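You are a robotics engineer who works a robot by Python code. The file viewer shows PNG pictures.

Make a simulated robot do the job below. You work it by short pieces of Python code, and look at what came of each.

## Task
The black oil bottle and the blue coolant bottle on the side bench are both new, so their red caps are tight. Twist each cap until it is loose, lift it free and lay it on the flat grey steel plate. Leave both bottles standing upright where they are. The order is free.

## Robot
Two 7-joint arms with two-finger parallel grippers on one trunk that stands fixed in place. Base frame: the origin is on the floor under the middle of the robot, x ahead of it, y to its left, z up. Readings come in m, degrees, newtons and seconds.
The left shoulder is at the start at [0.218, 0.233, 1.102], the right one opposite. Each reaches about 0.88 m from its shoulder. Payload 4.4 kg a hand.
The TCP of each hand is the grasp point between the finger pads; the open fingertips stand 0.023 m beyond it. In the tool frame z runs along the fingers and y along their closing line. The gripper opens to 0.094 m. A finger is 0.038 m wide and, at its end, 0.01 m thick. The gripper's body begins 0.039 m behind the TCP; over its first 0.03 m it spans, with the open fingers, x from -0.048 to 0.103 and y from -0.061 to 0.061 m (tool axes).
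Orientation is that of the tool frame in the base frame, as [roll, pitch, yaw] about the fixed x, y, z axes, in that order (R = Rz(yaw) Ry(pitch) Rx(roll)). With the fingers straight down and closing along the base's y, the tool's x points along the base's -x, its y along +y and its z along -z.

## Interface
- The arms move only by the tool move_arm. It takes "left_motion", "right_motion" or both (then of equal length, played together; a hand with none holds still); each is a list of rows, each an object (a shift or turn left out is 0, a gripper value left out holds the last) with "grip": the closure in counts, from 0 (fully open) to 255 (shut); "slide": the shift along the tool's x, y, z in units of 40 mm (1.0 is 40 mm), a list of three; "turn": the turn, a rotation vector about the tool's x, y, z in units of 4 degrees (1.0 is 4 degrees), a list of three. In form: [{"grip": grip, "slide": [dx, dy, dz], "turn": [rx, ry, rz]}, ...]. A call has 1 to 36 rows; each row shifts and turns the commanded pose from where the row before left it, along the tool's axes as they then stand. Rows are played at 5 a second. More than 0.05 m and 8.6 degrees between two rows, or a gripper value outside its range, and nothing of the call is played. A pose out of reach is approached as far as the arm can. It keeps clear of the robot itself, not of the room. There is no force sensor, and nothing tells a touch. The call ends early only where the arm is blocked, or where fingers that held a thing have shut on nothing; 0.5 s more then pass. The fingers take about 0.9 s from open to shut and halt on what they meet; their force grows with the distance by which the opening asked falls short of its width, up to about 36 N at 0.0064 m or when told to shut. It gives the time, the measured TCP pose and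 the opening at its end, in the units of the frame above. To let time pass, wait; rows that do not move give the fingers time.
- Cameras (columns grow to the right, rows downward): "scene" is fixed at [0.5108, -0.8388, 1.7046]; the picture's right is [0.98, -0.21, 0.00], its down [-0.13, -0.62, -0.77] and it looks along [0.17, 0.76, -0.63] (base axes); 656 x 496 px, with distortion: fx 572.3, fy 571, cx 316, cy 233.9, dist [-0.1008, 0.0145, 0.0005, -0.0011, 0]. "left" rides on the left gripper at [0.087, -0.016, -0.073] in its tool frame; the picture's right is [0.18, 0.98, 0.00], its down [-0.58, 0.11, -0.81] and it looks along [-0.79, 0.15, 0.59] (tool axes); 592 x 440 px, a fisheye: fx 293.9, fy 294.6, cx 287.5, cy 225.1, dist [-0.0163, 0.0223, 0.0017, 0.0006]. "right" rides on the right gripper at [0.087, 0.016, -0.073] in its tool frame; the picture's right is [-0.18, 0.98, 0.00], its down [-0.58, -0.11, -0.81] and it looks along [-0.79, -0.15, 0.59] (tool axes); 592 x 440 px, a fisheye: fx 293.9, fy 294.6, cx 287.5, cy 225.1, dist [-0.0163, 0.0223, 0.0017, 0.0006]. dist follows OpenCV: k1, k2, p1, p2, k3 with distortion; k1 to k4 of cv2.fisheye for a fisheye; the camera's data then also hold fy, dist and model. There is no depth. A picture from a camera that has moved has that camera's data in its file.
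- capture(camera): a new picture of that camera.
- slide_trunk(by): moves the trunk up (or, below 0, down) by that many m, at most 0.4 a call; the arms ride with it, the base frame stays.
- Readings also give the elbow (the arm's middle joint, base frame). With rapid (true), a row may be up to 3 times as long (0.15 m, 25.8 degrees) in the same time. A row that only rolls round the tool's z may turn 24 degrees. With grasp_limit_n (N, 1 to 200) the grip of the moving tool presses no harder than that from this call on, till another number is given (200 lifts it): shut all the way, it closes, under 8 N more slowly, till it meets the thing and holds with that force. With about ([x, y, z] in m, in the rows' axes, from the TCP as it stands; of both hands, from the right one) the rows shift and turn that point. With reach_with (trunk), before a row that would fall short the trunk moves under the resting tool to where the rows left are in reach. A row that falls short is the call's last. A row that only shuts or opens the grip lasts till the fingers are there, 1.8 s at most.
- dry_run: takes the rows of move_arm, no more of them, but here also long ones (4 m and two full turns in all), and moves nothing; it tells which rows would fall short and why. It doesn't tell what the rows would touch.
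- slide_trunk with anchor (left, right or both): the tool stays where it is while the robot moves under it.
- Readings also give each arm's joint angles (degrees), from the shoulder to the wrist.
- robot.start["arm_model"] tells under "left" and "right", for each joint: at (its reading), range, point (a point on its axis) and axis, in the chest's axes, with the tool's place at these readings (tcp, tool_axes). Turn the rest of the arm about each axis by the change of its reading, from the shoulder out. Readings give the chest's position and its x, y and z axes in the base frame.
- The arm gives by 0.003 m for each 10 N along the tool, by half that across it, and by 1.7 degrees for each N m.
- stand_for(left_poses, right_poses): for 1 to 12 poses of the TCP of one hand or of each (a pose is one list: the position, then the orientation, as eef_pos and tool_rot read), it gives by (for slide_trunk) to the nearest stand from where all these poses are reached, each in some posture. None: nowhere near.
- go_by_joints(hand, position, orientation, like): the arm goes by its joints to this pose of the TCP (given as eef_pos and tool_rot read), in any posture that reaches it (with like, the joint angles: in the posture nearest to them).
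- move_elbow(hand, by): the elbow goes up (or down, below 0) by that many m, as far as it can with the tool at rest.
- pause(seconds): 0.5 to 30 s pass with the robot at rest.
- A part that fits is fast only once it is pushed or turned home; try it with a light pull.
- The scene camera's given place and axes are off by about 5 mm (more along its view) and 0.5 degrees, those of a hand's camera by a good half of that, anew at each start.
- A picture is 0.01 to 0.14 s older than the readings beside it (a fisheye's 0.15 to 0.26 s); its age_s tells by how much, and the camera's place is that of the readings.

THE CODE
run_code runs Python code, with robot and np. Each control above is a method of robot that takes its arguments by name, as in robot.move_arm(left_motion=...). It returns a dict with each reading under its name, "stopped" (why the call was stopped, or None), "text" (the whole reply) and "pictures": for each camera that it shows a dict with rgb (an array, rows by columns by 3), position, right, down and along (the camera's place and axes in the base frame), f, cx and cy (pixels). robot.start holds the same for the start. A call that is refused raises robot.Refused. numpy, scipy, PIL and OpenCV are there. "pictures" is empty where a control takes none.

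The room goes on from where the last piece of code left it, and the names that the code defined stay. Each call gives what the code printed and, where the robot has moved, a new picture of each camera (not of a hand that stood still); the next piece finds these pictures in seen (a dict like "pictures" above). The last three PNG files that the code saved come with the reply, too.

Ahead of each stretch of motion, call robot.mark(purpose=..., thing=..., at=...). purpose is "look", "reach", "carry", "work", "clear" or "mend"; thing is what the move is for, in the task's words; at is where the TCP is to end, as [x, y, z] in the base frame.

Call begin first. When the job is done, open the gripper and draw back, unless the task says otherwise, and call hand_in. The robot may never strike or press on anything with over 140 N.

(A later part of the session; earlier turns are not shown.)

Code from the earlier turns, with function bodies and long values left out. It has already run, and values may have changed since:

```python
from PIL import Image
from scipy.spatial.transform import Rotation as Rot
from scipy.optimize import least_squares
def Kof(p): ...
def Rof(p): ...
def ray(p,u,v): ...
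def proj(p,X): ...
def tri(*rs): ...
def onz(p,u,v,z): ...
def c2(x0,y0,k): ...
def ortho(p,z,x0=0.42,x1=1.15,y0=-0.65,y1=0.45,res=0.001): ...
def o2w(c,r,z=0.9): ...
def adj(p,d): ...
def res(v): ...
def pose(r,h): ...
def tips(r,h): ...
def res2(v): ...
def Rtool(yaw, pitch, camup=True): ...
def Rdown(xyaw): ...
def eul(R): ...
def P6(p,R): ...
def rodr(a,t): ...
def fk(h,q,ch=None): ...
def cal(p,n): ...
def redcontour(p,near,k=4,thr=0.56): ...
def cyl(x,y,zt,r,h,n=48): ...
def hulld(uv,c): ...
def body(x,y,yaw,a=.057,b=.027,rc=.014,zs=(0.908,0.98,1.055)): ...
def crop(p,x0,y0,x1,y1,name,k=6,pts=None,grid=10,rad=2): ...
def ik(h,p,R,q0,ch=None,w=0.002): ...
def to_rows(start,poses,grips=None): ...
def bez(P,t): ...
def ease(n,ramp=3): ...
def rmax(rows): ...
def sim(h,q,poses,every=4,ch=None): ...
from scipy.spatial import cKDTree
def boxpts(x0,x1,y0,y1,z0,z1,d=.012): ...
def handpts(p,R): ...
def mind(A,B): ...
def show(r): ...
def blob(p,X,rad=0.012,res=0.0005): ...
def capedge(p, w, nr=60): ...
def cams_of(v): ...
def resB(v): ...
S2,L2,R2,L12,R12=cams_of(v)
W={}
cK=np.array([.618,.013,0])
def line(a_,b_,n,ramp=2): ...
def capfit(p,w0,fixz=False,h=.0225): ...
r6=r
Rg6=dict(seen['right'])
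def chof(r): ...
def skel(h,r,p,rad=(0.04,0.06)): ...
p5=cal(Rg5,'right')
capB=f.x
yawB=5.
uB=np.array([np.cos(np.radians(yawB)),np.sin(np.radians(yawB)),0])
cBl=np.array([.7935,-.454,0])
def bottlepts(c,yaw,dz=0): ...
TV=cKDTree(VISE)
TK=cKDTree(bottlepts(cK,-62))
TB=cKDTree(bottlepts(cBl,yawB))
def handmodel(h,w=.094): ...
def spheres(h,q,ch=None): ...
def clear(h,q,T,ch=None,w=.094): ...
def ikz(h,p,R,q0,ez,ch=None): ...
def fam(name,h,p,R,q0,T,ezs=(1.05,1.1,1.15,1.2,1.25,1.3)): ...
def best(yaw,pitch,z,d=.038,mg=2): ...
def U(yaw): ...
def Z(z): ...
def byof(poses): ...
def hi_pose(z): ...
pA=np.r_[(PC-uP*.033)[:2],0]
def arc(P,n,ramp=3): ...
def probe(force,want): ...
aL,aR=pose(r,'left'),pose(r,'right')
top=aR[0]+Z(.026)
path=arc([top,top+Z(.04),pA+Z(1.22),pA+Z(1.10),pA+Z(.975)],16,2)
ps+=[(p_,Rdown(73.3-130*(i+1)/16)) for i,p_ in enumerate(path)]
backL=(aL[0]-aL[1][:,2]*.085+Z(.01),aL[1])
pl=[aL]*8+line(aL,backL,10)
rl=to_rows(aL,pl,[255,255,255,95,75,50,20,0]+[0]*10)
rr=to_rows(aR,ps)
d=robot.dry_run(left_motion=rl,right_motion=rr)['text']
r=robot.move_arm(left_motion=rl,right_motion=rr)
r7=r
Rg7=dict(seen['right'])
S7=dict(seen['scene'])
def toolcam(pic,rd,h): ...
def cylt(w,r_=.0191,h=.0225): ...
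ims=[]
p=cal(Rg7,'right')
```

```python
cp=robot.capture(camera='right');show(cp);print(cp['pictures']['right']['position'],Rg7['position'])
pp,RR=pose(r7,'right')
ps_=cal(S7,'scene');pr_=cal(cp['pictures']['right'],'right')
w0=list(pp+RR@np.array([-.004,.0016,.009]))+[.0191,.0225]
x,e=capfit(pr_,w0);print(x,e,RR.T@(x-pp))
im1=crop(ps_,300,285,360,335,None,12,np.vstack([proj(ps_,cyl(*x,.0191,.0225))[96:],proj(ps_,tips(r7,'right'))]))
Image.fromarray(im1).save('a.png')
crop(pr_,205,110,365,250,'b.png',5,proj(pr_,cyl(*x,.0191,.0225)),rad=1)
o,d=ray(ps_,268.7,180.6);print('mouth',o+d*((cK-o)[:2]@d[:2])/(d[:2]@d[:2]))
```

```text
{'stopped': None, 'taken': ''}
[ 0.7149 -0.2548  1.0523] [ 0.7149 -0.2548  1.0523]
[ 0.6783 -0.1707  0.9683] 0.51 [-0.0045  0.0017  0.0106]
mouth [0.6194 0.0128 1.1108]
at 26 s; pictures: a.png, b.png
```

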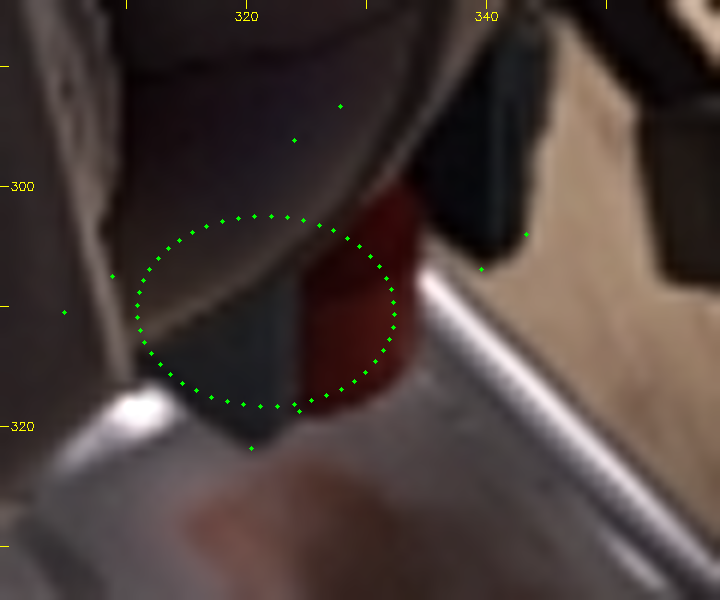

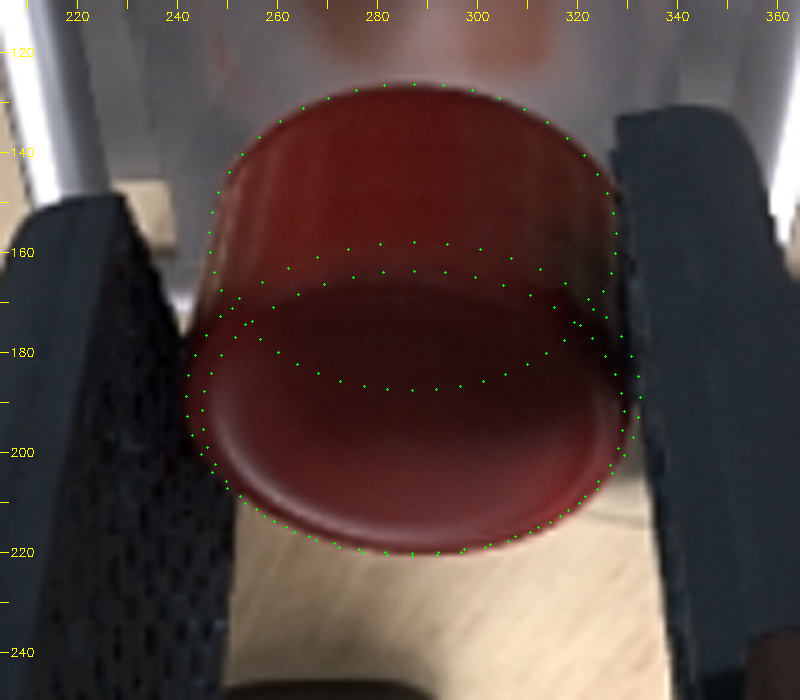

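```python
aR=pose(r7,'right')
ps=[(aR[0]-Z(dz)+np.array([-.001,0,0])*dz/.046,Rdown(-56.6-a_)) for dz,a_ in((.010,5),(.024,9),(.036,10.4),(.043,10.4),(.046,10.4))]
r=robot.move_arm(right_motion=to_rows(aR,ps,[255]*5));show(r);r8=r
pc=robot.capture(camera='right')['pictures']['right'];pp,RR=pose(r,'right')
x,e=capfit(cal(pc,'right'),list(pp+RR@np.array([-.004,.0016,.009]))+[.0191,.0225]);print(x,e,RR.T@(x-pp))
crop(pc,160,80,420,260,'a.png',4)
```

```text
{'stopped': None, 'time': 27.6, 'left_eef_pos': [0.573, 0.1149, 1.0148], 'left_tool_rot': [179.5, -78.0, -66.7], 'left_gripper_width': 0.0936, 'left_joint angles': [99.8, 94.2, -75.7, 141.7, -28.6, -5.9, -63.9], 'left_elbow': [0.3804, 0.5718, 1.1375], 'right_eef_pos': [0.681, -0.1744, 0.9377], 'right_tool_rot': [-179.3, 0.0, -67.1], 'right_gripper_width': 0.0388, 'right_joint angles': [138.3, 70.1, -109.2, 110.1, 104.1, -67.7, -50.5], 'right_elbow': [0.5019, -0.4472, 1.2185], "right joints allow a turn about the tool's z of": [230.0, -120.0], 'trunk travel left (down, up)': [-0.094, 0.294], 'chest position': [0.169, -0.0, 1.0873], 'chest axes': [[0.8434, 0.0, -0.5373], [0.0, 1.0, 0.0], [0.5373, 0.0, 0.8434]]}
[ 0.6803 -0.1715  0.9272] 0.48 [-0.0029 -0.0003  0.0105]
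at 28 s; pictures: scene, right, a.png
```

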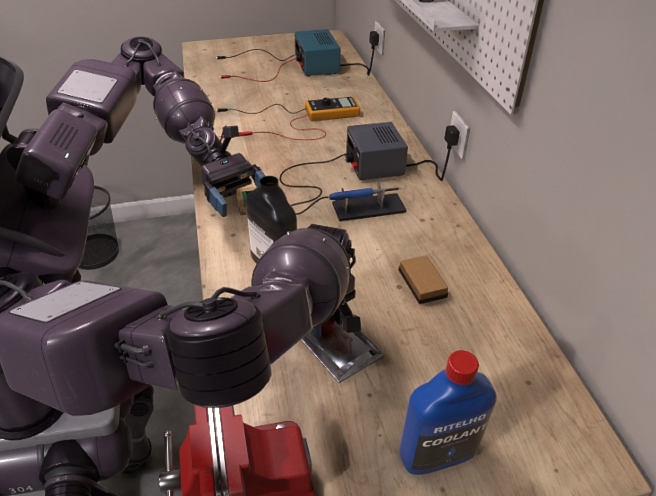

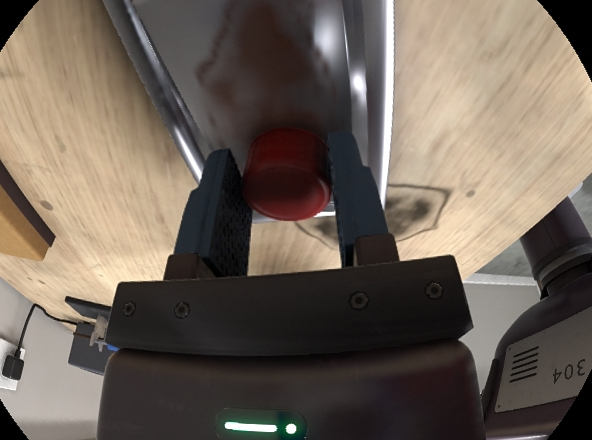

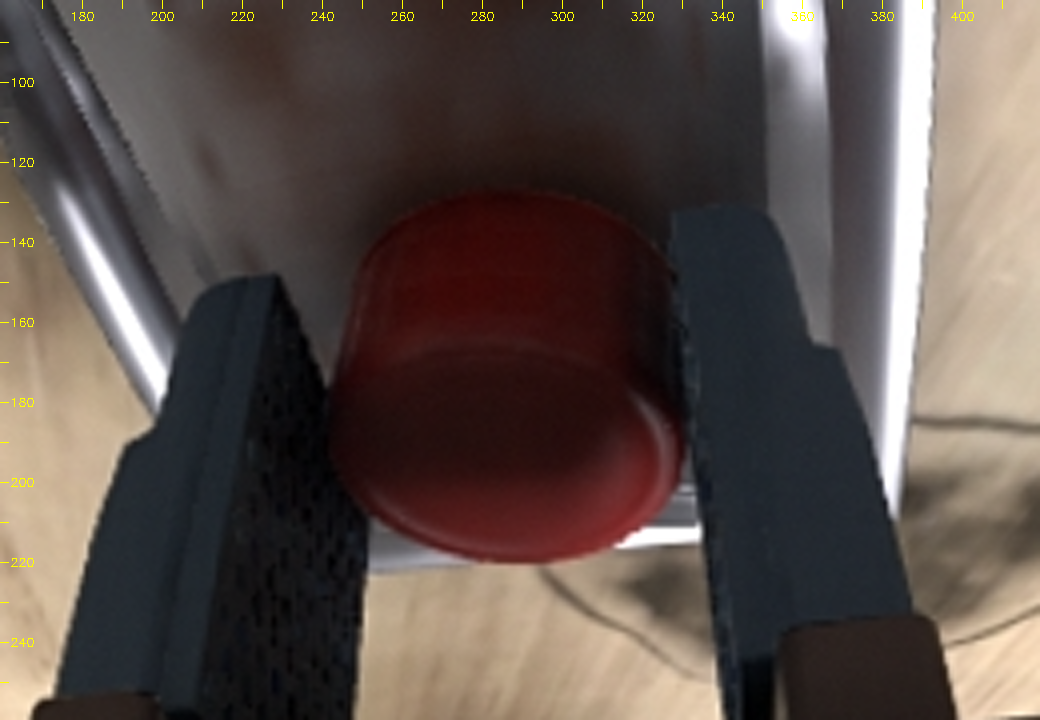

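```python
def handmodel(h,w=.094):
    sy=-1 if h=='left' else 1
    return np.vstack([boxpts(-.019,.019,w/2,w/2+.013,-.039,.023,.008),boxpts(-.019,.019,-w/2-.013,-w/2,-.039,.023,.008),boxpts(-.025,.025,-.061,.061,-.06,-.039,.008),boxpts(-.048,.035,-.061,.061,-.11,-.06,.008),boxpts(.078,.116,sy*.018-.016,sy*.018+.016,-.10,-.062,.008),boxpts(.035,.09,sy*.016-.012,sy*.016+.012,-.125,-.085,.008)])
CH=chof(r7)
pitchB=31
gB=cBl-uB*.039+Z(1.028);RgB=Rtool(yawB,pitchB,False);preB=gB-uB*.042+Z(.052)
aR=(np.array([.681,-.1738,.9375]),Rdown(-67.1));aL=pose(r8,'left')
n=20
up=aR[0]+Z(.018)
path=arc([up,up+Z(.12),preB+[-.03,.10,.05],preB],n-1,2)
es=ease(n-1,2)
psR=[(up,aR[1])]+[(p_,Rtool(112.9+(yawB-112.9)*e,90+(pitchB-90)*e,False)) for p_,e in zip(path,es)]
q=np.array(r8['right_joint angles'])
hold=np.array([.652,-.175,0]);yawH=35;dzH=.065
carry=[(p_-U(y_)*.039+Z(1.028),Rtool(y_,pitchB,False)) for p_,y_ in zip(arc([cBl,cBl+Z(.07),cBl+Z(.07)+[0,.03,0],hold+Z(dzH)+[.04,-.09,0],hold+Z(dzH)],16),yawB+(yawH-yawB)*np.clip((ease(16)-.1)/.9,0,1))]
for p_,R_ in psR+line(psR[-1],(gB,RgB),3)+carry:
    q,e=ik('right',p_,R_,q);print(p_.round(3),q.round(0),round(e,3),fk('right',q)[2][3].round(3),'vise',clear('right',q,TV),'blue',clear('right',q,TB),'black',clear('right',q,TK)[1])
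qH=q
hovL=hold+Z(1.13+dzH+.055)
nL=26
waitL=np.array([.58,.0,1.27])
psL=[(p_,Rtool(-66.7+(-235+66.7)*e,12+(90-12)*min(1,e*1.6),True)) for p_,e in zip(arc([aL[0],aL[0]+[-.02,.06,.12],np.array([.54,.12,1.30]),hovL+[-.04,.1,.03],hovL],nL),ease(nL))]
q=np.array(r8['left_joint angles'])
for p_,R_ in psL:
    q,e=ik('left',p_,R_,q);print(p_.round(3),q.round(0),round(e,3),fk('left',q)[2][3].round(3),'black',clear('left',q,TK))
print(rmax(to_rows(aR,psR)),rmax(to_rows(aL,psL)))
print(robot.dry_run(right_motion=to_rows(aR,psR+[(gB,RgB)]+carry[1:]))['text'])
```

```text
8 -0.469  1.234] vise (0.091, 0.136) blue (0.154, 0.133) black 0.103
[ 0.681 -0.192  1.016] [ 143.   78. -105.  109.  116.  -70.  -41.] 0.0 [ 0.464 -0.483  1.237] vise (0.093, 0.129) blue (0.151, 0.126) black 0.117
[ 0.682 -0.205  1.033] [ 144.   81. -105.  109.  118.  -69.  -37.] 0.0 [ 0.448 -0.498  1.237] vise (0.096, 0.124) blue (0.148, 0.12) black 0.132
[ 0.682 -0.221  1.048] [ 145.   85. -105.  109.  120.  -68.  -34.] 0.0 [ 0.43  -0.512  1.236] vise (0.099, 0.119) blue (0.145, 0.118) black 0.14
[ 0.683 -0.238  1.06 ] [ 146.   88. -104.  110.  120.  -66.  -30.] 0.0 [ 0.412 -0.527  1.233] vise (0.102, 0.113) blue (0.145, 0.118) black 0.151
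[ 0.684 -0.256  1.071] [ 146.   92. -104.  110.  120.  -65.  -26.] 0.0 [ 0.393 -0.54   1.229] vise (0.105, 0.101) blue (0.144, 0.115) black 0.164
[ 0.685 -0.276  1.08 ] [ 147.   95. -104.  111.  120.  -62.  -23.] 0.0 [ 0.374 -0.553  1.223] vise (0.108, 0.091) blue (0.139, 0.1) black 0.179
[ 0.687 -0.296  1.087] [ 147.   99. -104.  111.  118.  -60.  -19.] 0.0 [ 0.355 -0.564  1.217] vise (0.111, 0.082) blue (0.137, 0.088) black 0.196
[ 0.689 -0.317  1.092] [ 147.  102. -104.  112.  116.  -57.  -14.] 0.0 [ 0.336 -0.573  1.21 ] vise (0.115, 0.075) blue (0.137, 0.072) black 0.215
[ 0.691 -0.338  1.096] [ 147.  105. -104.  113.  113.  -54.  -10.] 0.0 [ 0.319 -0.581  1.203] vise (0.119, 0.068) blue (0.14, 0.052) black 0.235
[ 0.693 -0.359  1.098] [ 147.  108. -105.  113.  109.  -51.   -4.] 0.0 [ 0.302 -0.587  1.196] vise (0.121, 0.062) blue (0.144, 0.033) black 0.256
[ 0.696 -0.38   1.098] [ 147.  111. -105.  114.  104.  -47.    2.] 0.0 [ 0.287 -0.592  1.189] vise (0.115, 0.057) blue (0.148, 0.018) black 0.278
[ 0.699 -0.401  1.097] [ 146.  113. -105.  115.   98.  -44.    8.] 0.0 [ 0.274 -0.596  1.183] vise (0.108, 0.052) blue (0.151, 0.014) black 0.3
[ 0.703 -0.422  1.094] [ 145.  115. -106.  116.   90.  -40.   17.] 0.0 [ 0.263 -0.598  1.178] vise (0.1, 0.046) blue (0.154, 0.014) black 0.322
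[ 0.708 -0.442  1.088] [ 144.  116. -107.  116.   80.  -37.   27.] 0.0 [ 0.256 -0.6    1.175] vise (0.089, 0.039) blue (0.153, 0.017) black 0.344
[ 0.711 -0.455  1.083] [ 143.  117. -108.  116.   72.  -36.   35.] 0.0 [ 0.253 -0.601  1.173] vise (0.081, 0.036) blue (0.149, 0.023) black 0.356
[ 0.713 -0.461  1.08 ] [ 143.  117. -108.  116.   68.  -35.   40.] 0.0 [ 0.252 -0.601  1.173] vise (0.077, 0.037) blue (0.147, 0.027) black 0.361
[ 0.723 -0.46   1.067] [ 142.  115. -110.  115.   65.  -33.   43.] 0.0 [ 0.263 -0.599  1.176] vise (0.068, 0.029) blue (0.131, 0.02) black 0.36
[ 0.744 -0.458  1.041] [ 139.  111. -112.  112.   60.  -29.   49.] 0.0 [ 0.287 -0.594  1.181] vise (0.05, 0.017) blue (0.099, 0.019) black 0.36
[ 0.755 -0.457  1.028] [ 138.  109. -113.  111.   56.  -27.   52.] 0.0 [ 0.299 -0.591  1.183] vise (0.043, 0.011) blue (0.084, 0.011) black 0.36
[ 0.755 -0.457  1.035] [ 138.  109. -113.  111.   58.  -27.   50.] 0.0 [ 0.298 -0.591  1.183] vise (0.048, 0.016) blue (0.087, 0.014) black 0.36
[ 0.754 -0.456  1.048] [ 140.  109. -112.  111.   61.  -29.   47.] 0.0 [ 0.296 -0.592  1.184] vise (0.058, 0.028) blue (0.094, 0.018) black 0.358
[ 0.752 -0.449  1.067] [ 141.  110. -110.  111.   65.  -31.   44.] 0.0 [ 0.294 -0.592  1.185] vise (0.072, 0.043) blue (0.105, 0.011) black 0.353
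[ 0.744 -0.431  1.083] [ 143.  110. -109.  113.   68.  -33.   41.] 0.0 [ 0.291 -0.592  1.186] vise (0.083, 0.051) blue (0.119, 0.002) black 0.338
[ 0.733 -0.409  1.089] [ 144.  111. -108.  116.   69.  -34.   41.] 0.0 [ 0.288 -0.593  1.186] vise (0.087, 0.052) blue (0.131, 0.003) black 0.317
[ 0.721 -0.387  1.092] [ 144.  111. -107.  119.   69.  -35.   41.] 0.0 [ 0.286 -0.593  1.186] vise (0.089, 0.05) blue (0.143, 0.002) black 0.294
[ 0.709 -0.365  1.093] [ 145.  111. -107.  122.   69.  -35.   42.] 0.0 [ 0.285 -0.593  1.186] vise (0.09, 0.045) blue (0.155, 0.019) black 0.269
[ 0.697 -0.343  1.094] [ 145.  111. -106.  125.   68.  -36.   42.] 0.0 [ 0.286 -0.593  1.187] vise (0.091, 0.041) blue (0.168, 0.041) black 0.244
[ 0.684 -0.321  1.094] [ 146.  111. -106.  128.   68.  -36.   44.] 0.0 [ 0.288 -0.592  1.188] vise (0.091, 0.036) blue (0.181, 0.066) black 0.22
[ 0.672 -0.299  1.094] [ 146.  110. -106.  131.   67.  -36.   45.] 0.0 [ 0.291 -0.591  1.19 ] vise (0.092, 0.034) blue (0.194, 0.091) black 0.196
[ 0.66  -0.276  1.094] [ 147.  109. -105.  134.   66.  -36.   47.] 0.0 [ 0.297 -0.589  1.193] vise (0.092, 0.038) blue (0.207, 0.116) black 0.172
[ 0.648 -0.254  1.094] [ 147.  108. -105.  136.   65.  -36.   49.] 0.0 [ 0.304 -0.587  1.196] vise (0.093, 0.051) blue (0.221, 0.142) black 0.149
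[ 0.636 -0.232  1.093] [ 147.  106. -105.  138.   64.  -37.   51.] 0.0 [ 0.313 -0.583  1.2  ] vise (0.094, 0.066) blue (0.235, 0.167) black 0.127
[ 0.628 -0.215  1.093] [ 147.  105. -104.  140.   63.  -37.   53.] 0.0 [ 0.321 -0.58   1.204] vise (0.095, 0.078) blue (0.24, 0.186) black 0.111
[ 0.623 -0.203  1.093] [ 148.  104. -104.  141.   62.  -37.   54.] 0.0 [ 0.328 -0.577  1.207] vise (0.096, 0.087) blue (0.243, 0.198) black 0.102
[ 0.62  -0.197  1.093] [ 148.  103. -104.  141.   62.  -37.   55.] 0.0 [ 0.331 -0.575  1.209] vise (0.097, 0.091) blue (0.244, 0.205) black 0.097
[0.572 0.117 1.02 ] [105.  96. -79. 142. -27.  -3. -64.] 0.0 [0.378 0.571 1.146] black (0.163, 0.04)
[0.571 0.122 1.03 ] [111.  97. -83. 140. -28.   4. -62.] 0.0 [0.372 0.571 1.159] black (0.166, 0.039)
[0.568 0.127 1.045] [116.  98. -84. 138. -30.  14. -58.] 0.0 [0.367 0.571 1.171] black (0.171, 0.038)
[0.565 0.132 1.067] [120.  98. -82. 134. -31.  27. -55.] 0.0 [0.367 0.568 1.18 ] black (0.179, 0.042)
[0.563 0.135 1.088] [124.  97. -81. 130. -31.  40. -54.] 0.0 [0.376 0.562 1.188] black (0.188, 0.048)
[0.561 0.135 1.11 ] [128.  94. -79. 126. -31.  51. -53.] 0.0 [0.39  0.552 1.196] black (0.196, 0.053)
[0.56  0.133 1.132] [132.  90. -78. 122. -31.  61. -54.] 0.0 [0.408 0.539 1.206] black (0.195, 0.055)
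[0.56  0.127 1.154] [135.  86. -77. 118. -32.  70. -55.] 0.0 [0.428 0.521 1.218] black (0.194, 0.051)
[0.56  0.119 1.174] [139.  82. -76. 114. -33.  78. -56.] 0.0 [0.447 0.5   1.232] black (0.195, 0.053)
[0.562 0.107 1.193] [142.  77. -76. 110. -34.  85. -59.] 0.0 [0.465 0.475 1.246] black (0.198, 0.055)
[0.564 0.093 1.21 ] [145.  72. -75. 107. -36.  91. -62.] 0.0 [0.48  0.448 1.261] black (0.204, 0.059)
[0.568 0.077 1.225] [147.  67. -75. 103. -39.  97. -67.] 0.0 [0.492 0.421 1.274] black (0.212, 0.07)
[0.572 0.059 1.237] [149.  63. -75. 100. -42. 101. -72.] 0.0 [0.502 0.393 1.287] black (0.212, 0.083)
[0.577 0.04  1.247] [151.  58. -74.  97. -46. 104. -78.] 0.0 [0.508 0.366 1.297] black (0.212, 0.094)
[0.583 0.02  1.255] [152.  55. -74.  95. -51. 105. -84.] 0.0 [0.513 0.342 1.306] black (0.212, 0.105)
[0.589 0.    1.26 ] [153.  51. -74.  93. -55. 106. -91.] 0.0 [0.516 0.321 1.312] black (0.213, 0.112)
[ 0.596 -0.021  1.264] [153.  48. -73.  89. -57. 107. -98.] 0.0 [0.522 0.298 1.311] black (0.208, 0.114)
[ 0.603 -0.042  1.266] [ 153.   44.  -72.   85.  -58.  107. -106.] 0.0 [0.527 0.276 1.309] black (0.202, 0.116)
[ 0.61  -0.063  1.267] [ 153.   41.  -71.   81.  -60.  108. -114.] 0.0 [0.531 0.253 1.307] black (0.194, 0.117)
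[ 0.617 -0.083  1.266] [ 153.   37.  -71.   76.  -61.  109. -122.] 0.0 [0.534 0.23  1.303] black (0.186, 0.117)
[ 0.625 -0.104  1.265] [ 152.   33.  -71.   72.  -63.  109. -130.] 0.0 [0.535 0.206 1.3  ] black (0.18, 0.122)
[ 0.632 -0.125  1.262] [ 152.   30.  -71.   67.  -64.  109. -139.] 0.0 [0.535 0.183 1.296] black (0.174, 0.13)
[ 0.64  -0.145  1.258] [ 152.   26.  -70.   62.  -66.  110. -148.] 0.0 [0.533 0.159 1.291] black (0.163, 0.144)
[ 0.646 -0.16   1.254] [ 153.   23.  -71.   58.  -67.  110. -155.] 0.0 [0.531 0.141 1.287] black (0.151, 0.156)
[ 0.65  -0.17   1.251] [ 153.   21.  -71.   55.  -68.  110. -160.] 0.0 [0.529 0.129 1.285] black (0.143, 0.165)
[ 0.652 -0.175  1.25 ] [ 153.   20.  -71.   54.  -69.  110. -163.] 0.0 [0.527 0.122 1.283] black (0.139, 0.17)
(np.float64(0.0214), np.float64(7.23)) (np.float64(0.0221), np.float64(9.11))
every row is in reach
at 28 s; pictures: scene
```

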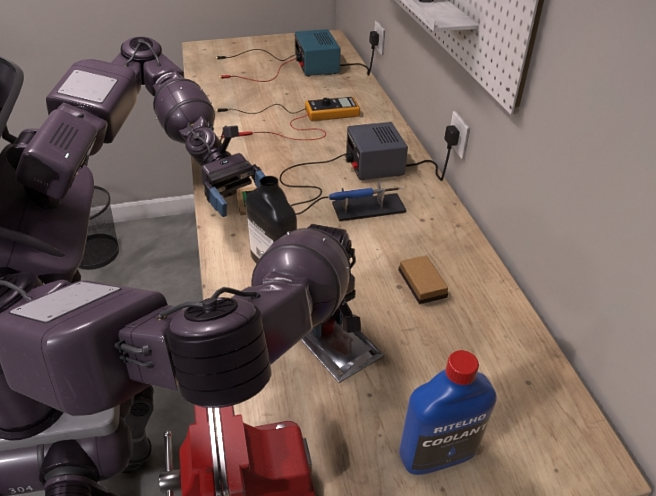

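```python
pitchB=34
gB=cBl-uB*.040+Z(1.031);RgB=Rtool(yawB,pitchB,False);preB=gB-uB*.052+Z(.055)
path=arc([up,up+Z(.12),preB+[-.045,.075,.045],preB],n-1,2)
psR=[(up,aR[1])]+[(p_,Rtool(112.9+(yawB-112.9)*e,90+(pitchB-90)*e,False)) for p_,e in zip(path,es)]
q=np.array(r8['right_joint angles']);TC=cKDTree(cyl(.68,-.172,.927,.02,.023))
for p_,R_ in psR+line(psR[-1],(gB,RgB),3):
    q,e=ik('right',p_,R_,q);print(p_.round(3),'vise',clear('right',q,TV),'blue',clear('right',q,TB)[1],'black',clear('right',q,TK)[1],'cap',clear('right',q,TC,w=.06)[1])
pp,RR=pose(r7,'right');ps_=cal(S7,'scene')
cb=boxpts(.078,.116,.002,.034,-.10,-.062,.02)
crop(ps_,330,270,395,325,'a.png',10,proj(ps_,cb@RR.T+pp))
vv=np.vstack([boxpts(.60,.60,-.48,-.40,.972,.972,.008),boxpts(.53,.60,-.48,-.48,.972,.972,.008),boxpts(.6,.60,-.48,-.48,.9,.972,.008),boxpts(.53,.53,-.48,-.40,1.02,1.02,.008)])
crop(S2,140,380,330,496,'b.png',6,proj(S2,vv))
```

```text
[ 0.681 -0.174  0.956] vise (0.082, 0.143) blue 0.145 black 0.09 cap 0.012
[ 0.681 -0.174  0.963] vise (0.084, 0.143) blue 0.145 black 0.091 cap 0.017
[ 0.681 -0.176  0.977] vise (0.087, 0.143) blue 0.141 black 0.095 cap 0.029
[ 0.68  -0.183  0.997] vise (0.091, 0.135) blue 0.133 black 0.103 cap 0.048
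[ 0.679 -0.194  1.015] vise (0.094, 0.128) blue 0.126 black 0.118 cap 0.067
[ 0.678 -0.207  1.032] vise (0.097, 0.122) blue 0.121 black 0.135 cap 0.086
[ 0.677 -0.223  1.046] vise (0.1, 0.117) blue 0.12 black 0.143 cap 0.102
[ 0.676 -0.241  1.059] vise (0.103, 0.107) blue 0.123 black 0.154 cap 0.118
[ 0.675 -0.259  1.069] vise (0.106, 0.095) blue 0.116 black 0.166 cap 0.133
[ 0.675 -0.279  1.078] vise (0.11, 0.085) blue 0.103 black 0.181 cap 0.147
[ 0.675 -0.299  1.086] vise (0.113, 0.076) blue 0.092 black 0.197 cap 0.161
[ 0.675 -0.319  1.092] vise (0.117, 0.07) blue 0.074 black 0.215 cap 0.174
[ 0.676 -0.34   1.097] vise (0.122, 0.064) blue 0.056 black 0.235 cap 0.187
[ 0.677 -0.361  1.1  ] vise (0.122, 0.059) blue 0.04 black 0.255 cap 0.199
[ 0.679 -0.382  1.101] vise (0.117, 0.053) blue 0.031 black 0.277 cap 0.212
[ 0.682 -0.404  1.101] vise (0.112, 0.047) blue 0.029 black 0.3 cap 0.225
[ 0.687 -0.424  1.099] vise (0.105, 0.043) blue 0.03 black 0.322 cap 0.238
[ 0.693 -0.444  1.094] vise (0.097, 0.039) blue 0.032 black 0.343 cap 0.251
[ 0.699 -0.456  1.089] vise (0.09, 0.036) blue 0.034 black 0.356 cap 0.259
[ 0.702 -0.462  1.086] vise (0.086, 0.034) blue 0.036 black 0.361 cap 0.263
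[ 0.715 -0.461  1.072] vise (0.077, 0.037) blue 0.024 black 0.36 cap 0.257
[ 0.741 -0.459  1.045] vise (0.059, 0.022) blue 0.019 black 0.36 cap 0.242
[ 0.754 -0.457  1.031] vise (0.051, 0.018) blue 0.012 black 0.36 cap 0.235
at 28 s; pictures: a.png, b.png
```

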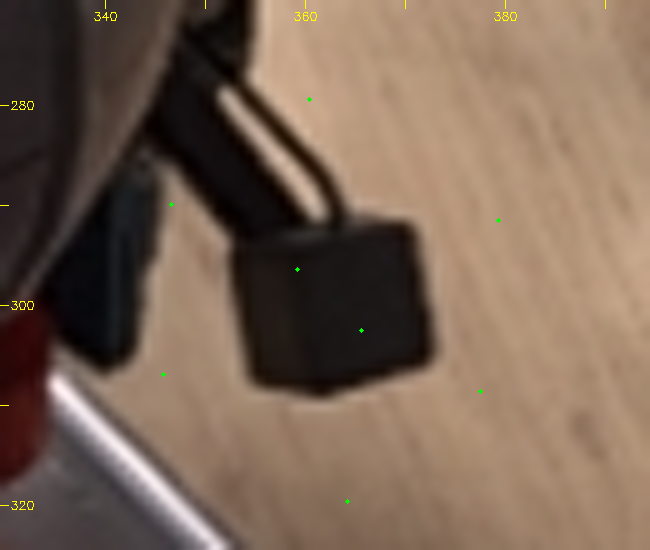

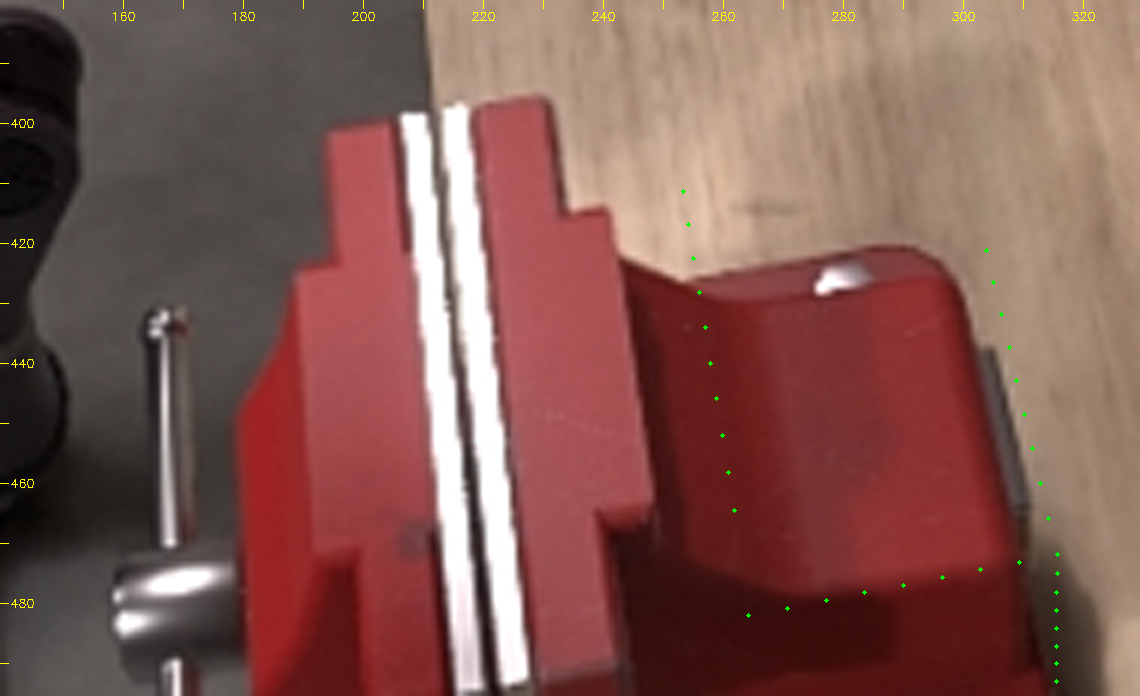

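```python
rr=[{'slide':[0,0,-.005/.04],'grip':255},{'grip':100}]+to_rows(aR,psR,[100]*4+list(np.linspace(90,0,10))+[0]*6)
d=robot.dry_run(right_motion=rr)['text'];print(d,rmax(rr))
assert d.startswith('every')
robot.mark(purpose='clear',thing='red cap of the black oil bottle',at=[.681,-.174,.937])
r=robot.move_arm(right_motion=rr[:2]);print(r['right_eef_pos'],r['right_gripper_width'],r['stopped'])
assert r['right_gripper_width']>.05
robot.mark(purpose='reach',thing='blue coolant bottle',at=list(map(float,preB)))
r=robot.move_arm(right_motion=rr[2:]);show(r);print(preB,eul(RgB));r9=r
```

```text
every row is in reach (np.float64(0.0214), np.float64(7.15))
[0.6805, -0.1756, 0.9363] 0.0568 None
{'stopped': None, 'time': 33.0, 'left_eef_pos': [0.5737, 0.1161, 1.0152], 'left_tool_rot': [179.8, -78.2, -66.8], 'left_gripper_width': 0.0936, 'left_joint angles': [100.8, 94.5, -76.2, 141.9, -28.2, -6.0, -64.1], 'left_elbow': [0.3817, 0.5729, 1.1375], 'right_eef_pos': [0.7016, -0.4633, 1.0829], 'right_tool_rot': [179.5, 56.3, -175.3], 'right_gripper_width': 0.0938, 'right_joint angles': [142.2, 118.1, -105.9, 117.0, 72.9, -38.4, 35.7], 'right_elbow': [0.2418, -0.6029, 1.171], "right joints allow a turn about the tool's z of": [130.0, -200.0], 'trunk travel left (down, up)': [-0.094, 0.294], 'chest position': [0.1703, 0.0009, 1.0856], 'chest axes': [[0.8408, 0.0, -0.5414], [0.0, 1.0, 0.0], [0.5414, 0.0, 0.8408]]}
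[ 0.7019 -0.462   1.086 ] [-180.0, 56.0, -175.0]
at 33 s; pictures: scene, right
```

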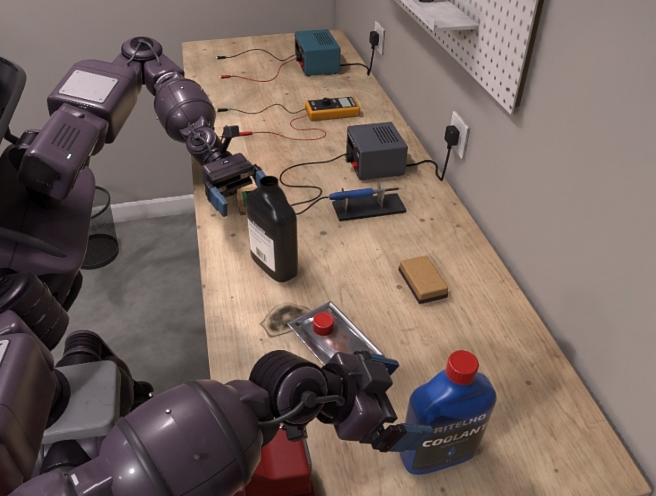

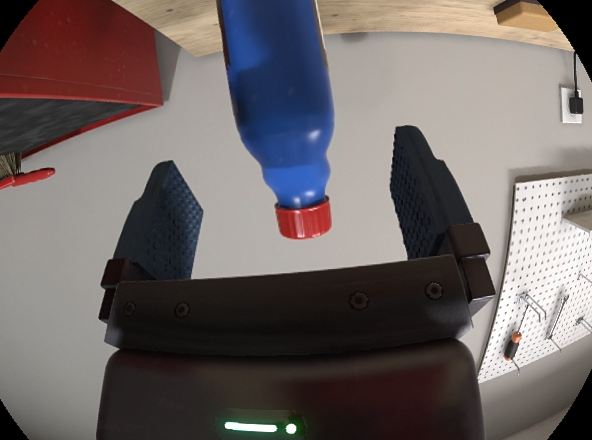

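```python
Rg9=dict(seen['right']);S9=dict(seen['scene']);p=cal(Rg9,'right')
ce=[(P_,capedge(P_,capB)) for P_ in(S2,p5,p)]
f=least_squares(lambda w:np.concatenate([hulld(proj(P_,cyl(*w)),e) for P_,e in ce]),capB,loss='soft_l1',x_scale=.001,f_scale=.5);print(f.x,np.median(abs(f.fun)))
B=np.vstack([cyl(*capB),body(cBl[0],cBl[1],yawB,.057,.026,zs=(.95,.975,1.0,1.025,1.05))])
crop(p,190,0,370,250,'a.png',4,proj(p,B))
```

```text
[ 0.793  -0.4563  1.1269  0.0191  0.0219] 0.43077057717368916
at 33 s; pictures: a.png
```

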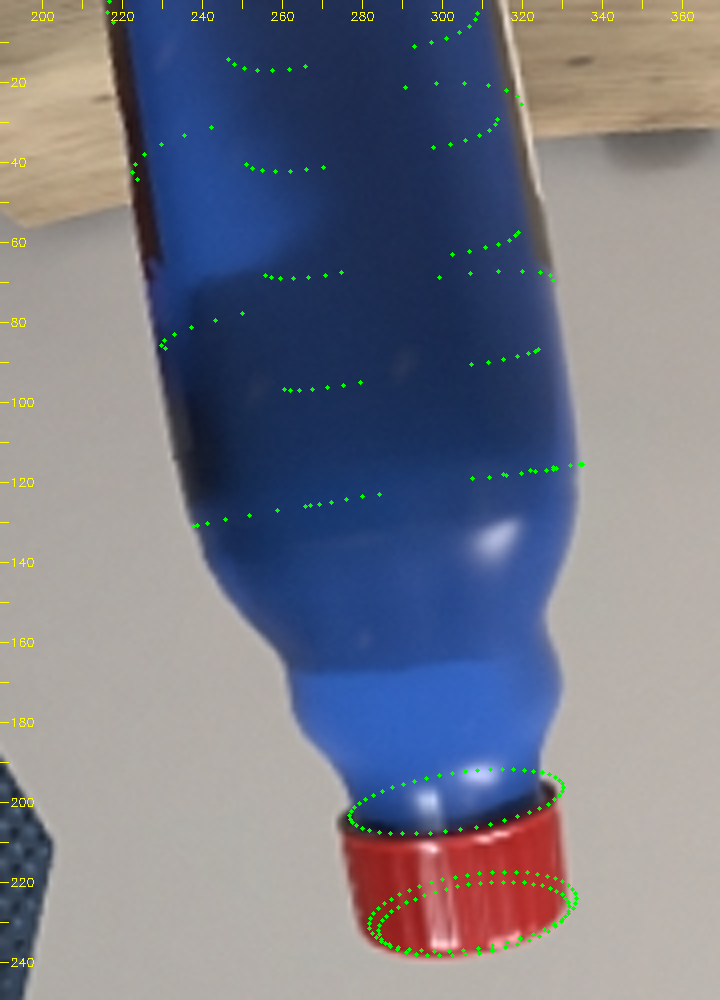

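```python
cBl=np.array([.793,-.4553,0]);yawB=4.6;uB=U(yawB)
gB=cBl-uB*.038+Z(1.030);RgB=Rtool(yawB,pitchB,False)
aR=pose(r9,'right')
rr=to_rows(aR,line(aR,(gB,RgB),6),[0,0,10,30,50,70])+[{'grip':255}]
d=robot.dry_run(right_motion=rr)['text'];assert d.startswith('every'),d
robot.mark(purpose='reach',thing='blue coolant bottle',at=list(map(float,gB)))
r=robot.move_arm(right_motion=rr);show(r);print(gB,eul(RgB));r10=r
```

```text
{'stopped': None, 'time': 35.7, 'left_eef_pos': [0.5738, 0.1161, 1.015], 'left_tool_rot': [179.8, -78.1, -66.8], 'left_gripper_width': 0.0936, 'left_joint angles': [100.8, 94.5, -76.2, 141.8, -28.2, -6.0, -64.1], 'left_elbow': [0.3817, 0.5729, 1.1375], 'right_eef_pos': [0.7544, -0.4578, 1.0296], 'right_tool_rot': [-179.9, 55.8, -175.4], 'right_gripper_width': 0.0569, 'right_joint angles': [135.6, 108.5, -109.4, 110.1, 63.0, -30.1, 46.6], 'right_elbow': [0.3029, -0.5883, 1.1844], "right joints allow a turn about the tool's z of": [120.0, -220.0], 'trunk travel left (down, up)': [-0.094, 0.294], 'chest position': [0.1704, 0.001, 1.0856], 'chest axes': [[0.8407, 0.0, -0.5415], [0.0, 1.0, -0.0001], [0.5415, 0.0001, 0.8407]]}
[ 0.7551 -0.4583  1.03  ] [179.99999999999997, 56.0, -175.4]
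at 36 s; pictures: scene, right
```

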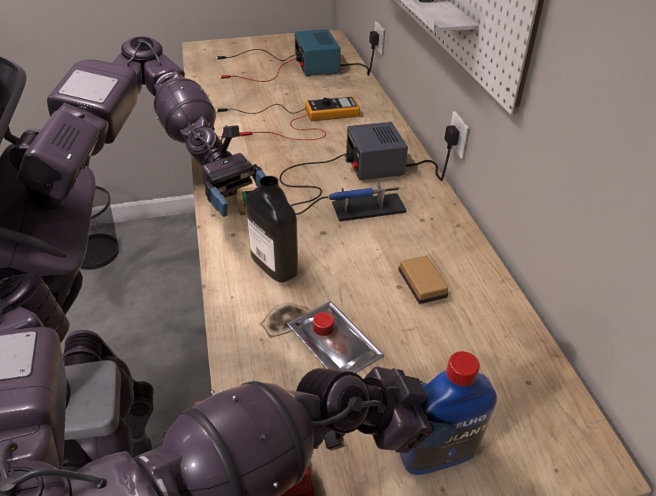

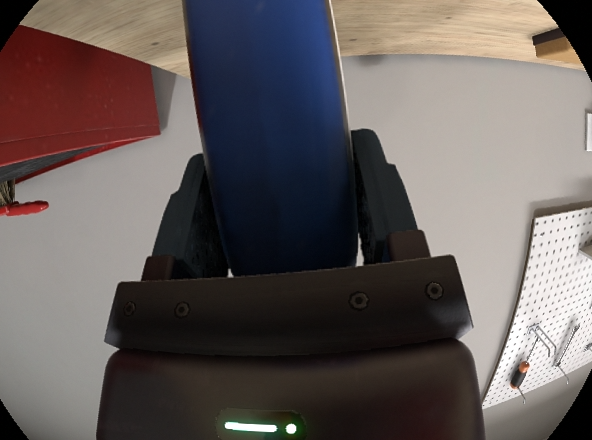

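```python
Rg10=dict(seen['right']);S10=dict(seen['scene'])
hold=np.array([.652,-.175,0]);yawH=35;dzH=.06
gH=hold-U(yawH)*.038+Z(1.030+dzH)
robot.mark(purpose='carry',thing='blue coolant bottle',at=list(map(float,gH)))
aR=(gB,RgB)
r=robot.move_arm(right_motion=to_rows(aR,[(gB+Z(z),RgB) for z in(.005,.014,.026,.035)],[255]*4));show(r);r11=r
S11=robot.capture(camera='scene')['pictures']['scene'];Rg11=robot.capture(camera='right')['pictures']['right']
def carried(X,r_,r0=None):
    p0,R0=pose(r0 or r10,'right');p1,R1_=pose(r_,'right');return (X-p0)@R0@R1_.T+p1
x,e=capfit(cal(S10,'scene'),capB,True);print(x,e);capB10=np.r_[x,1.127,.0191,.0223]
BB=np.vstack([cyl(*capB10,24),body(cBl[0],cBl[1],yawB,.057,.025,zs=(.904,1.05))])
Image.fromarray(np.hstack([crop(P_,380,320,520,490,None,5,proj(cal(P_,'scene'),carried(BB,r_)),rad=1) for P_,r_ in((S10,r10),(S11,r11))])).save('a.png')
Image.fromarray(np.hstack([Rg10['rgb'],Rg11['rgb']])).save('b.png')
```

```text
{'stopped': None, 'time': 37.1, 'left_eef_pos': [0.574, 0.1147, 1.0162], 'left_tool_rot': [179.8, -78.1, -66.8], 'left_gripper_width': 0.0936, 'left_joint angles': [100.9, 94.5, -76.2, 141.9, -28.2, -6.0, -64.1], 'left_elbow': [0.3817, 0.5729, 1.1375], 'right_eef_pos': [0.7564, -0.459, 1.0636], 'right_tool_rot': [-179.9, 55.3, -175.6], 'right_gripper_width': 0.0569, 'right_joint angles': [137.7, 109.3, -105.8, 109.1, 71.1, -34.9, 39.2], 'right_elbow': [0.2967, -0.5898, 1.1892], "right joints allow a turn about the tool's z of": [130.0, -210.0], 'trunk travel left (down, up)': [-0.094, 0.294], 'chest position': [0.1709, -0.0012, 1.0839], 'chest axes': [[0.8402, 0.0002, -0.5423], [0.0, 1.0, 0.0004], [0.5423, -0.0003, 0.8402]]}
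[ 0.7942 -0.4564] 0.15
at 37 s; pictures: scene, right, a.png, b.png
```

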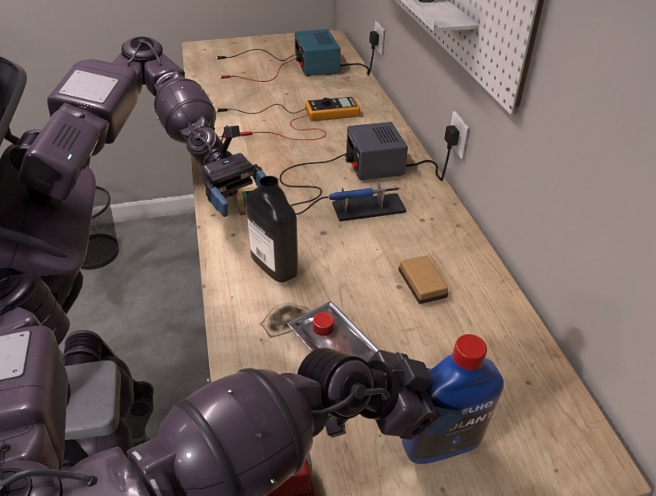

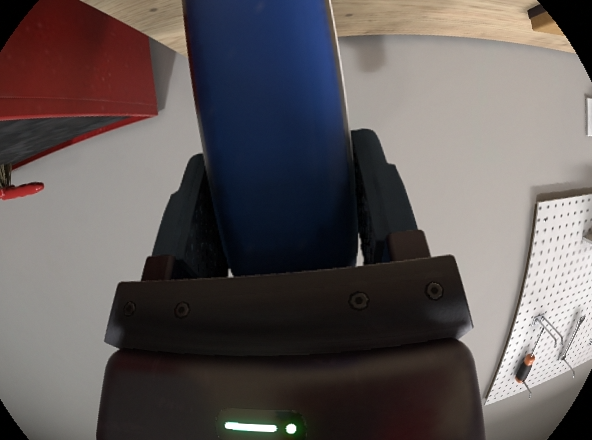

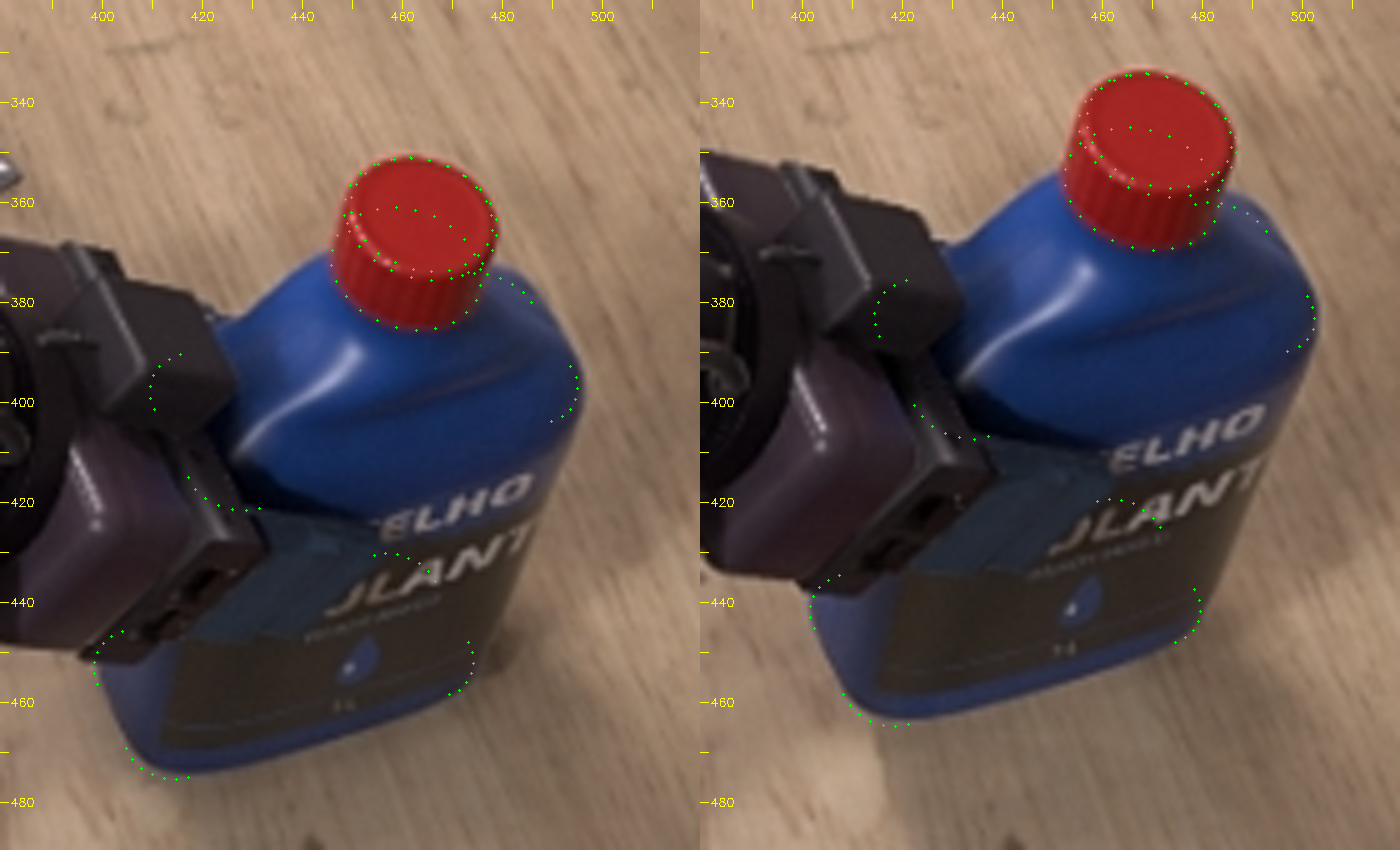

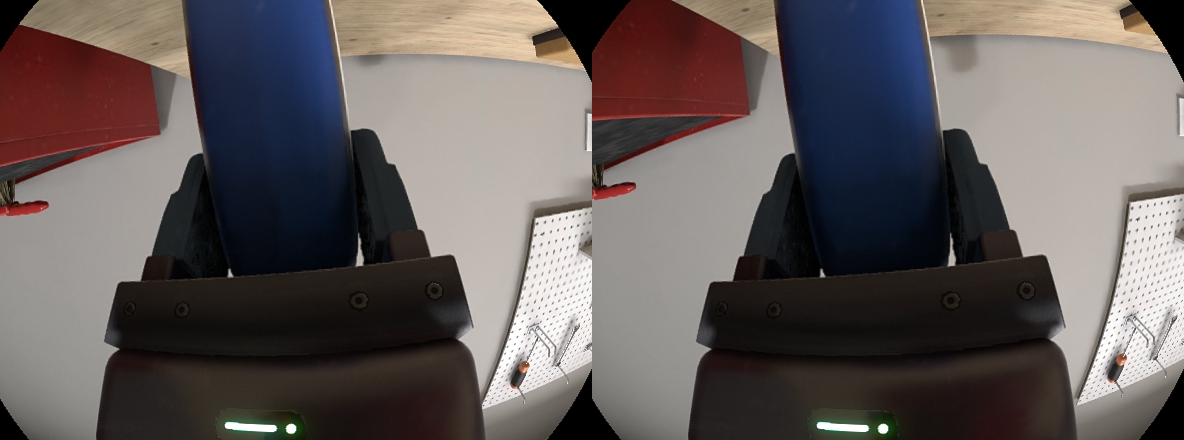

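```python
aR=(gB+Z(.035),RgB);aL=pose(r11,'left')
nL=28;nR=22
c0=cBl+Z(.035)
esR=ease(nR,4)
carry=[(p_-U(y_)*.038+Z(1.030),Rtool(y_,pitchB-.5*e,False)) for p_,y_,e in zip(arc([c0,c0+Z(.03)+[0,.015,0],hold+Z(dzH+.01)+[.06,-.10,0],hold+Z(dzH)],nR,4),yawB+(yawH-yawB)*esR**1.3,esR)]
carry+=[carry[-1]]*(nL-nR)
hovL=hold+Z(1.13+dzH+.05)
psL=[(p_,Rtool(-66.9+(-233+66.9)*e,12+(90-12)*min(1,e*1.6),True)) for p_,e in zip(arc([aL[0],aL[0]+[-.02,.06,.12],np.array([.54,.12,1.29]),hovL+[-.04,.1,.03],hovL],nL),ease(nL))]
b0=bottlepts(cBl,yawB);out=[];q=np.array(r11['right_joint angles'])
for (pl_,Rl_),(pr_,Rr_) in zip(psL,carry):
    bp=(b0-gB)@RgB@Rr_.T+pr_;hl=handmodel('left')@Rl_.T+pl_;hr=handmodel('right',.057)@Rr_.T+pr_
    out.append((mind(hl,bp),mind(hl,hr),round(TK.query(hl)[0].min(),3),round(TK.query(bp)[0].min(),3),round(TV.query(hr)[0].min(),3),round(TC.query(bp)[0].min(),3)))
print(np.min(out,0))
rl=to_rows(aL,psL,[0]*12+list(np.linspace(10,110,11))+[110]*5);rr=to_rows(aR,carry,[255]*nL)
d=robot.dry_run(left_motion=rl,right_motion=rr)['text'];print(d,rmax(rl),rmax(rr))
d2=robot.dry_run(left_motion=rl+[{'slide':[0,0,1.25]}]+[{'turn':[0,0,-47/4]}]*7,right_motion=rr+[{}]*8)['text'];print(d2)
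assert d.startswith('every') and np.min(out)>.02
robot.mark(purpose='carry',thing='blue coolant bottle',at=list(map(float,carry[-1][0])))
r=robot.move_arm(left_motion=rl,right_motion=rr);show(r);r12=r;print(hovL,carry[-1][0],eul(carry[-1][1]))
```

```text
[0.04  0.046 0.038 0.091 0.042 0.035]
every row is in reach (np.float64(0.02), np.float64(8.31)) (np.float64(0.017), np.float64(2.1))
every row is in reach
{'stopped': None, 'time': 43.3, 'left_eef_pos': [0.6511, -0.1739, 1.2391], 'left_tool_rot': [-179.9, -0.2, 126.7], 'left_gripper_width': 0.053, 'left_joint angles': [151.6, 20.7, -70.2, 55.8, -69.2, 109.4, -159.4], 'left_elbow': [0.5321, 0.1223, 1.2766], 'right_eef_pos': [0.6222, -0.196, 1.0883], 'right_tool_rot': [-179.9, 56.1, -144.9], 'right_gripper_width': 0.0569, 'right_joint angles': [148.5, 102.2, -103.9, 140.2, 66.1, -38.6, 52.2], 'right_elbow': [0.3364, -0.5736, 1.2125], "left joints allow a turn about the tool's z of": [10.0, -340.0], "right joints allow a turn about the tool's z of": [120.0, -220.0], 'trunk travel left (down, up)': [-0.094, 0.294], 'chest position': [0.1709, -0.0009, 1.0835], 'chest axes': [[0.8396, 0.0, -0.5432], [0.0, 1.0, 0.0001], [0.5432, -0.0001, 0.8396]]}
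[ 0.652 -0.175  1.24 ] [ 0.6209 -0.1968  1.09  ] [179.99999999999997, 56.5, -145.0]
at 43 s; pictures: scene, right, left
```

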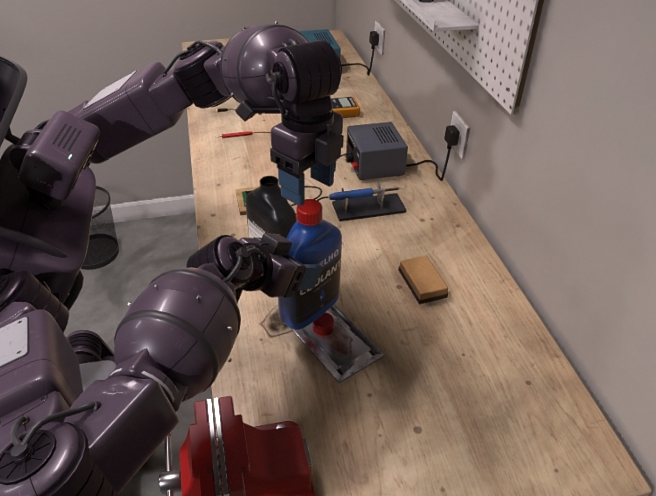

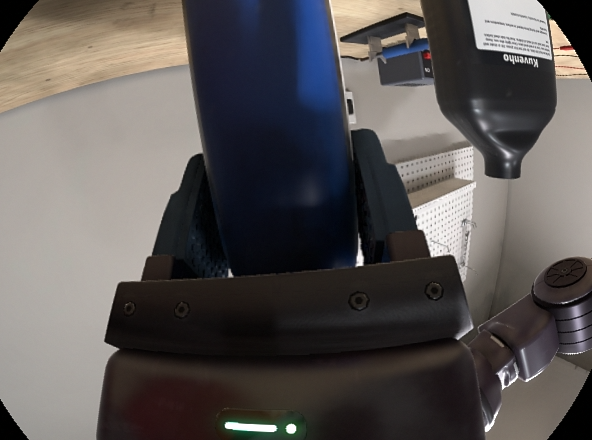

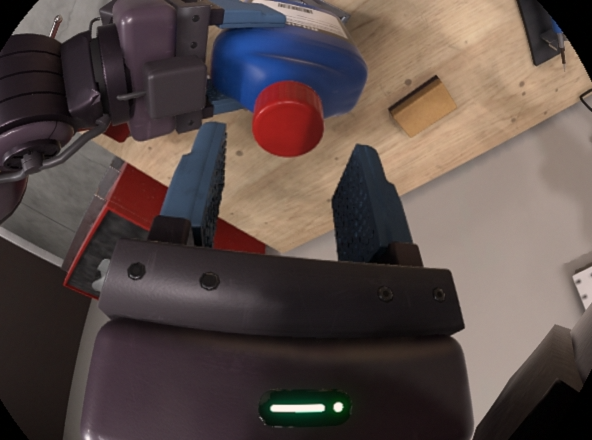

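```python
L12=robot.capture(camera='left')['pictures']['left'];S12=robot.capture(camera='scene')['pictures']['scene'];Rg12=dict(seen['right'])
pred=carried(np.array([capB10[:3]]),r12)[0];print('pred',pred, carried(np.array([capB10[:3]+Z(1)]),r12)[0]-pred)
w0=np.r_[pred,.0191,.0223]
print(capfit(cal(L12,'left'),w0,True),capfit(cal(S12,'scene'),w0,True))
ce=[(P_,capedge(P_,w0)) for P_ in(cal(L12,'left'),cal(S12,'scene'))]
f=least_squares(lambda w:np.concatenate([hulld(proj(P_,cyl(*w)),e) for P_,e in ce]),w0,loss='soft_l1',x_scale=.001,f_scale=.5);print(f.x);capH=f.x
crop(S12,250,170,380,350,'a.png',5,np.vstack([proj(cal(S12,'scene'),carried(BB,r12)),proj(cal(S12,'scene'),tips(r12,'left'))]),rad=1)
crop(L12,130,0,400,190,'b.png',4,proj(cal(L12,'left'),carried(BB,r12)),rad=1)
```

```text
pred [ 0.6554 -0.1749  1.1859] [-0.0043 -0.003   1.    ]
(array([ 0.6546, -0.176 ]), 0.57) (array([ 0.6554, -0.1748]), 0.2)
[ 0.6545 -0.1758  1.1863  0.0194  0.0222]
at 43 s; pictures: a.png, b.png
```

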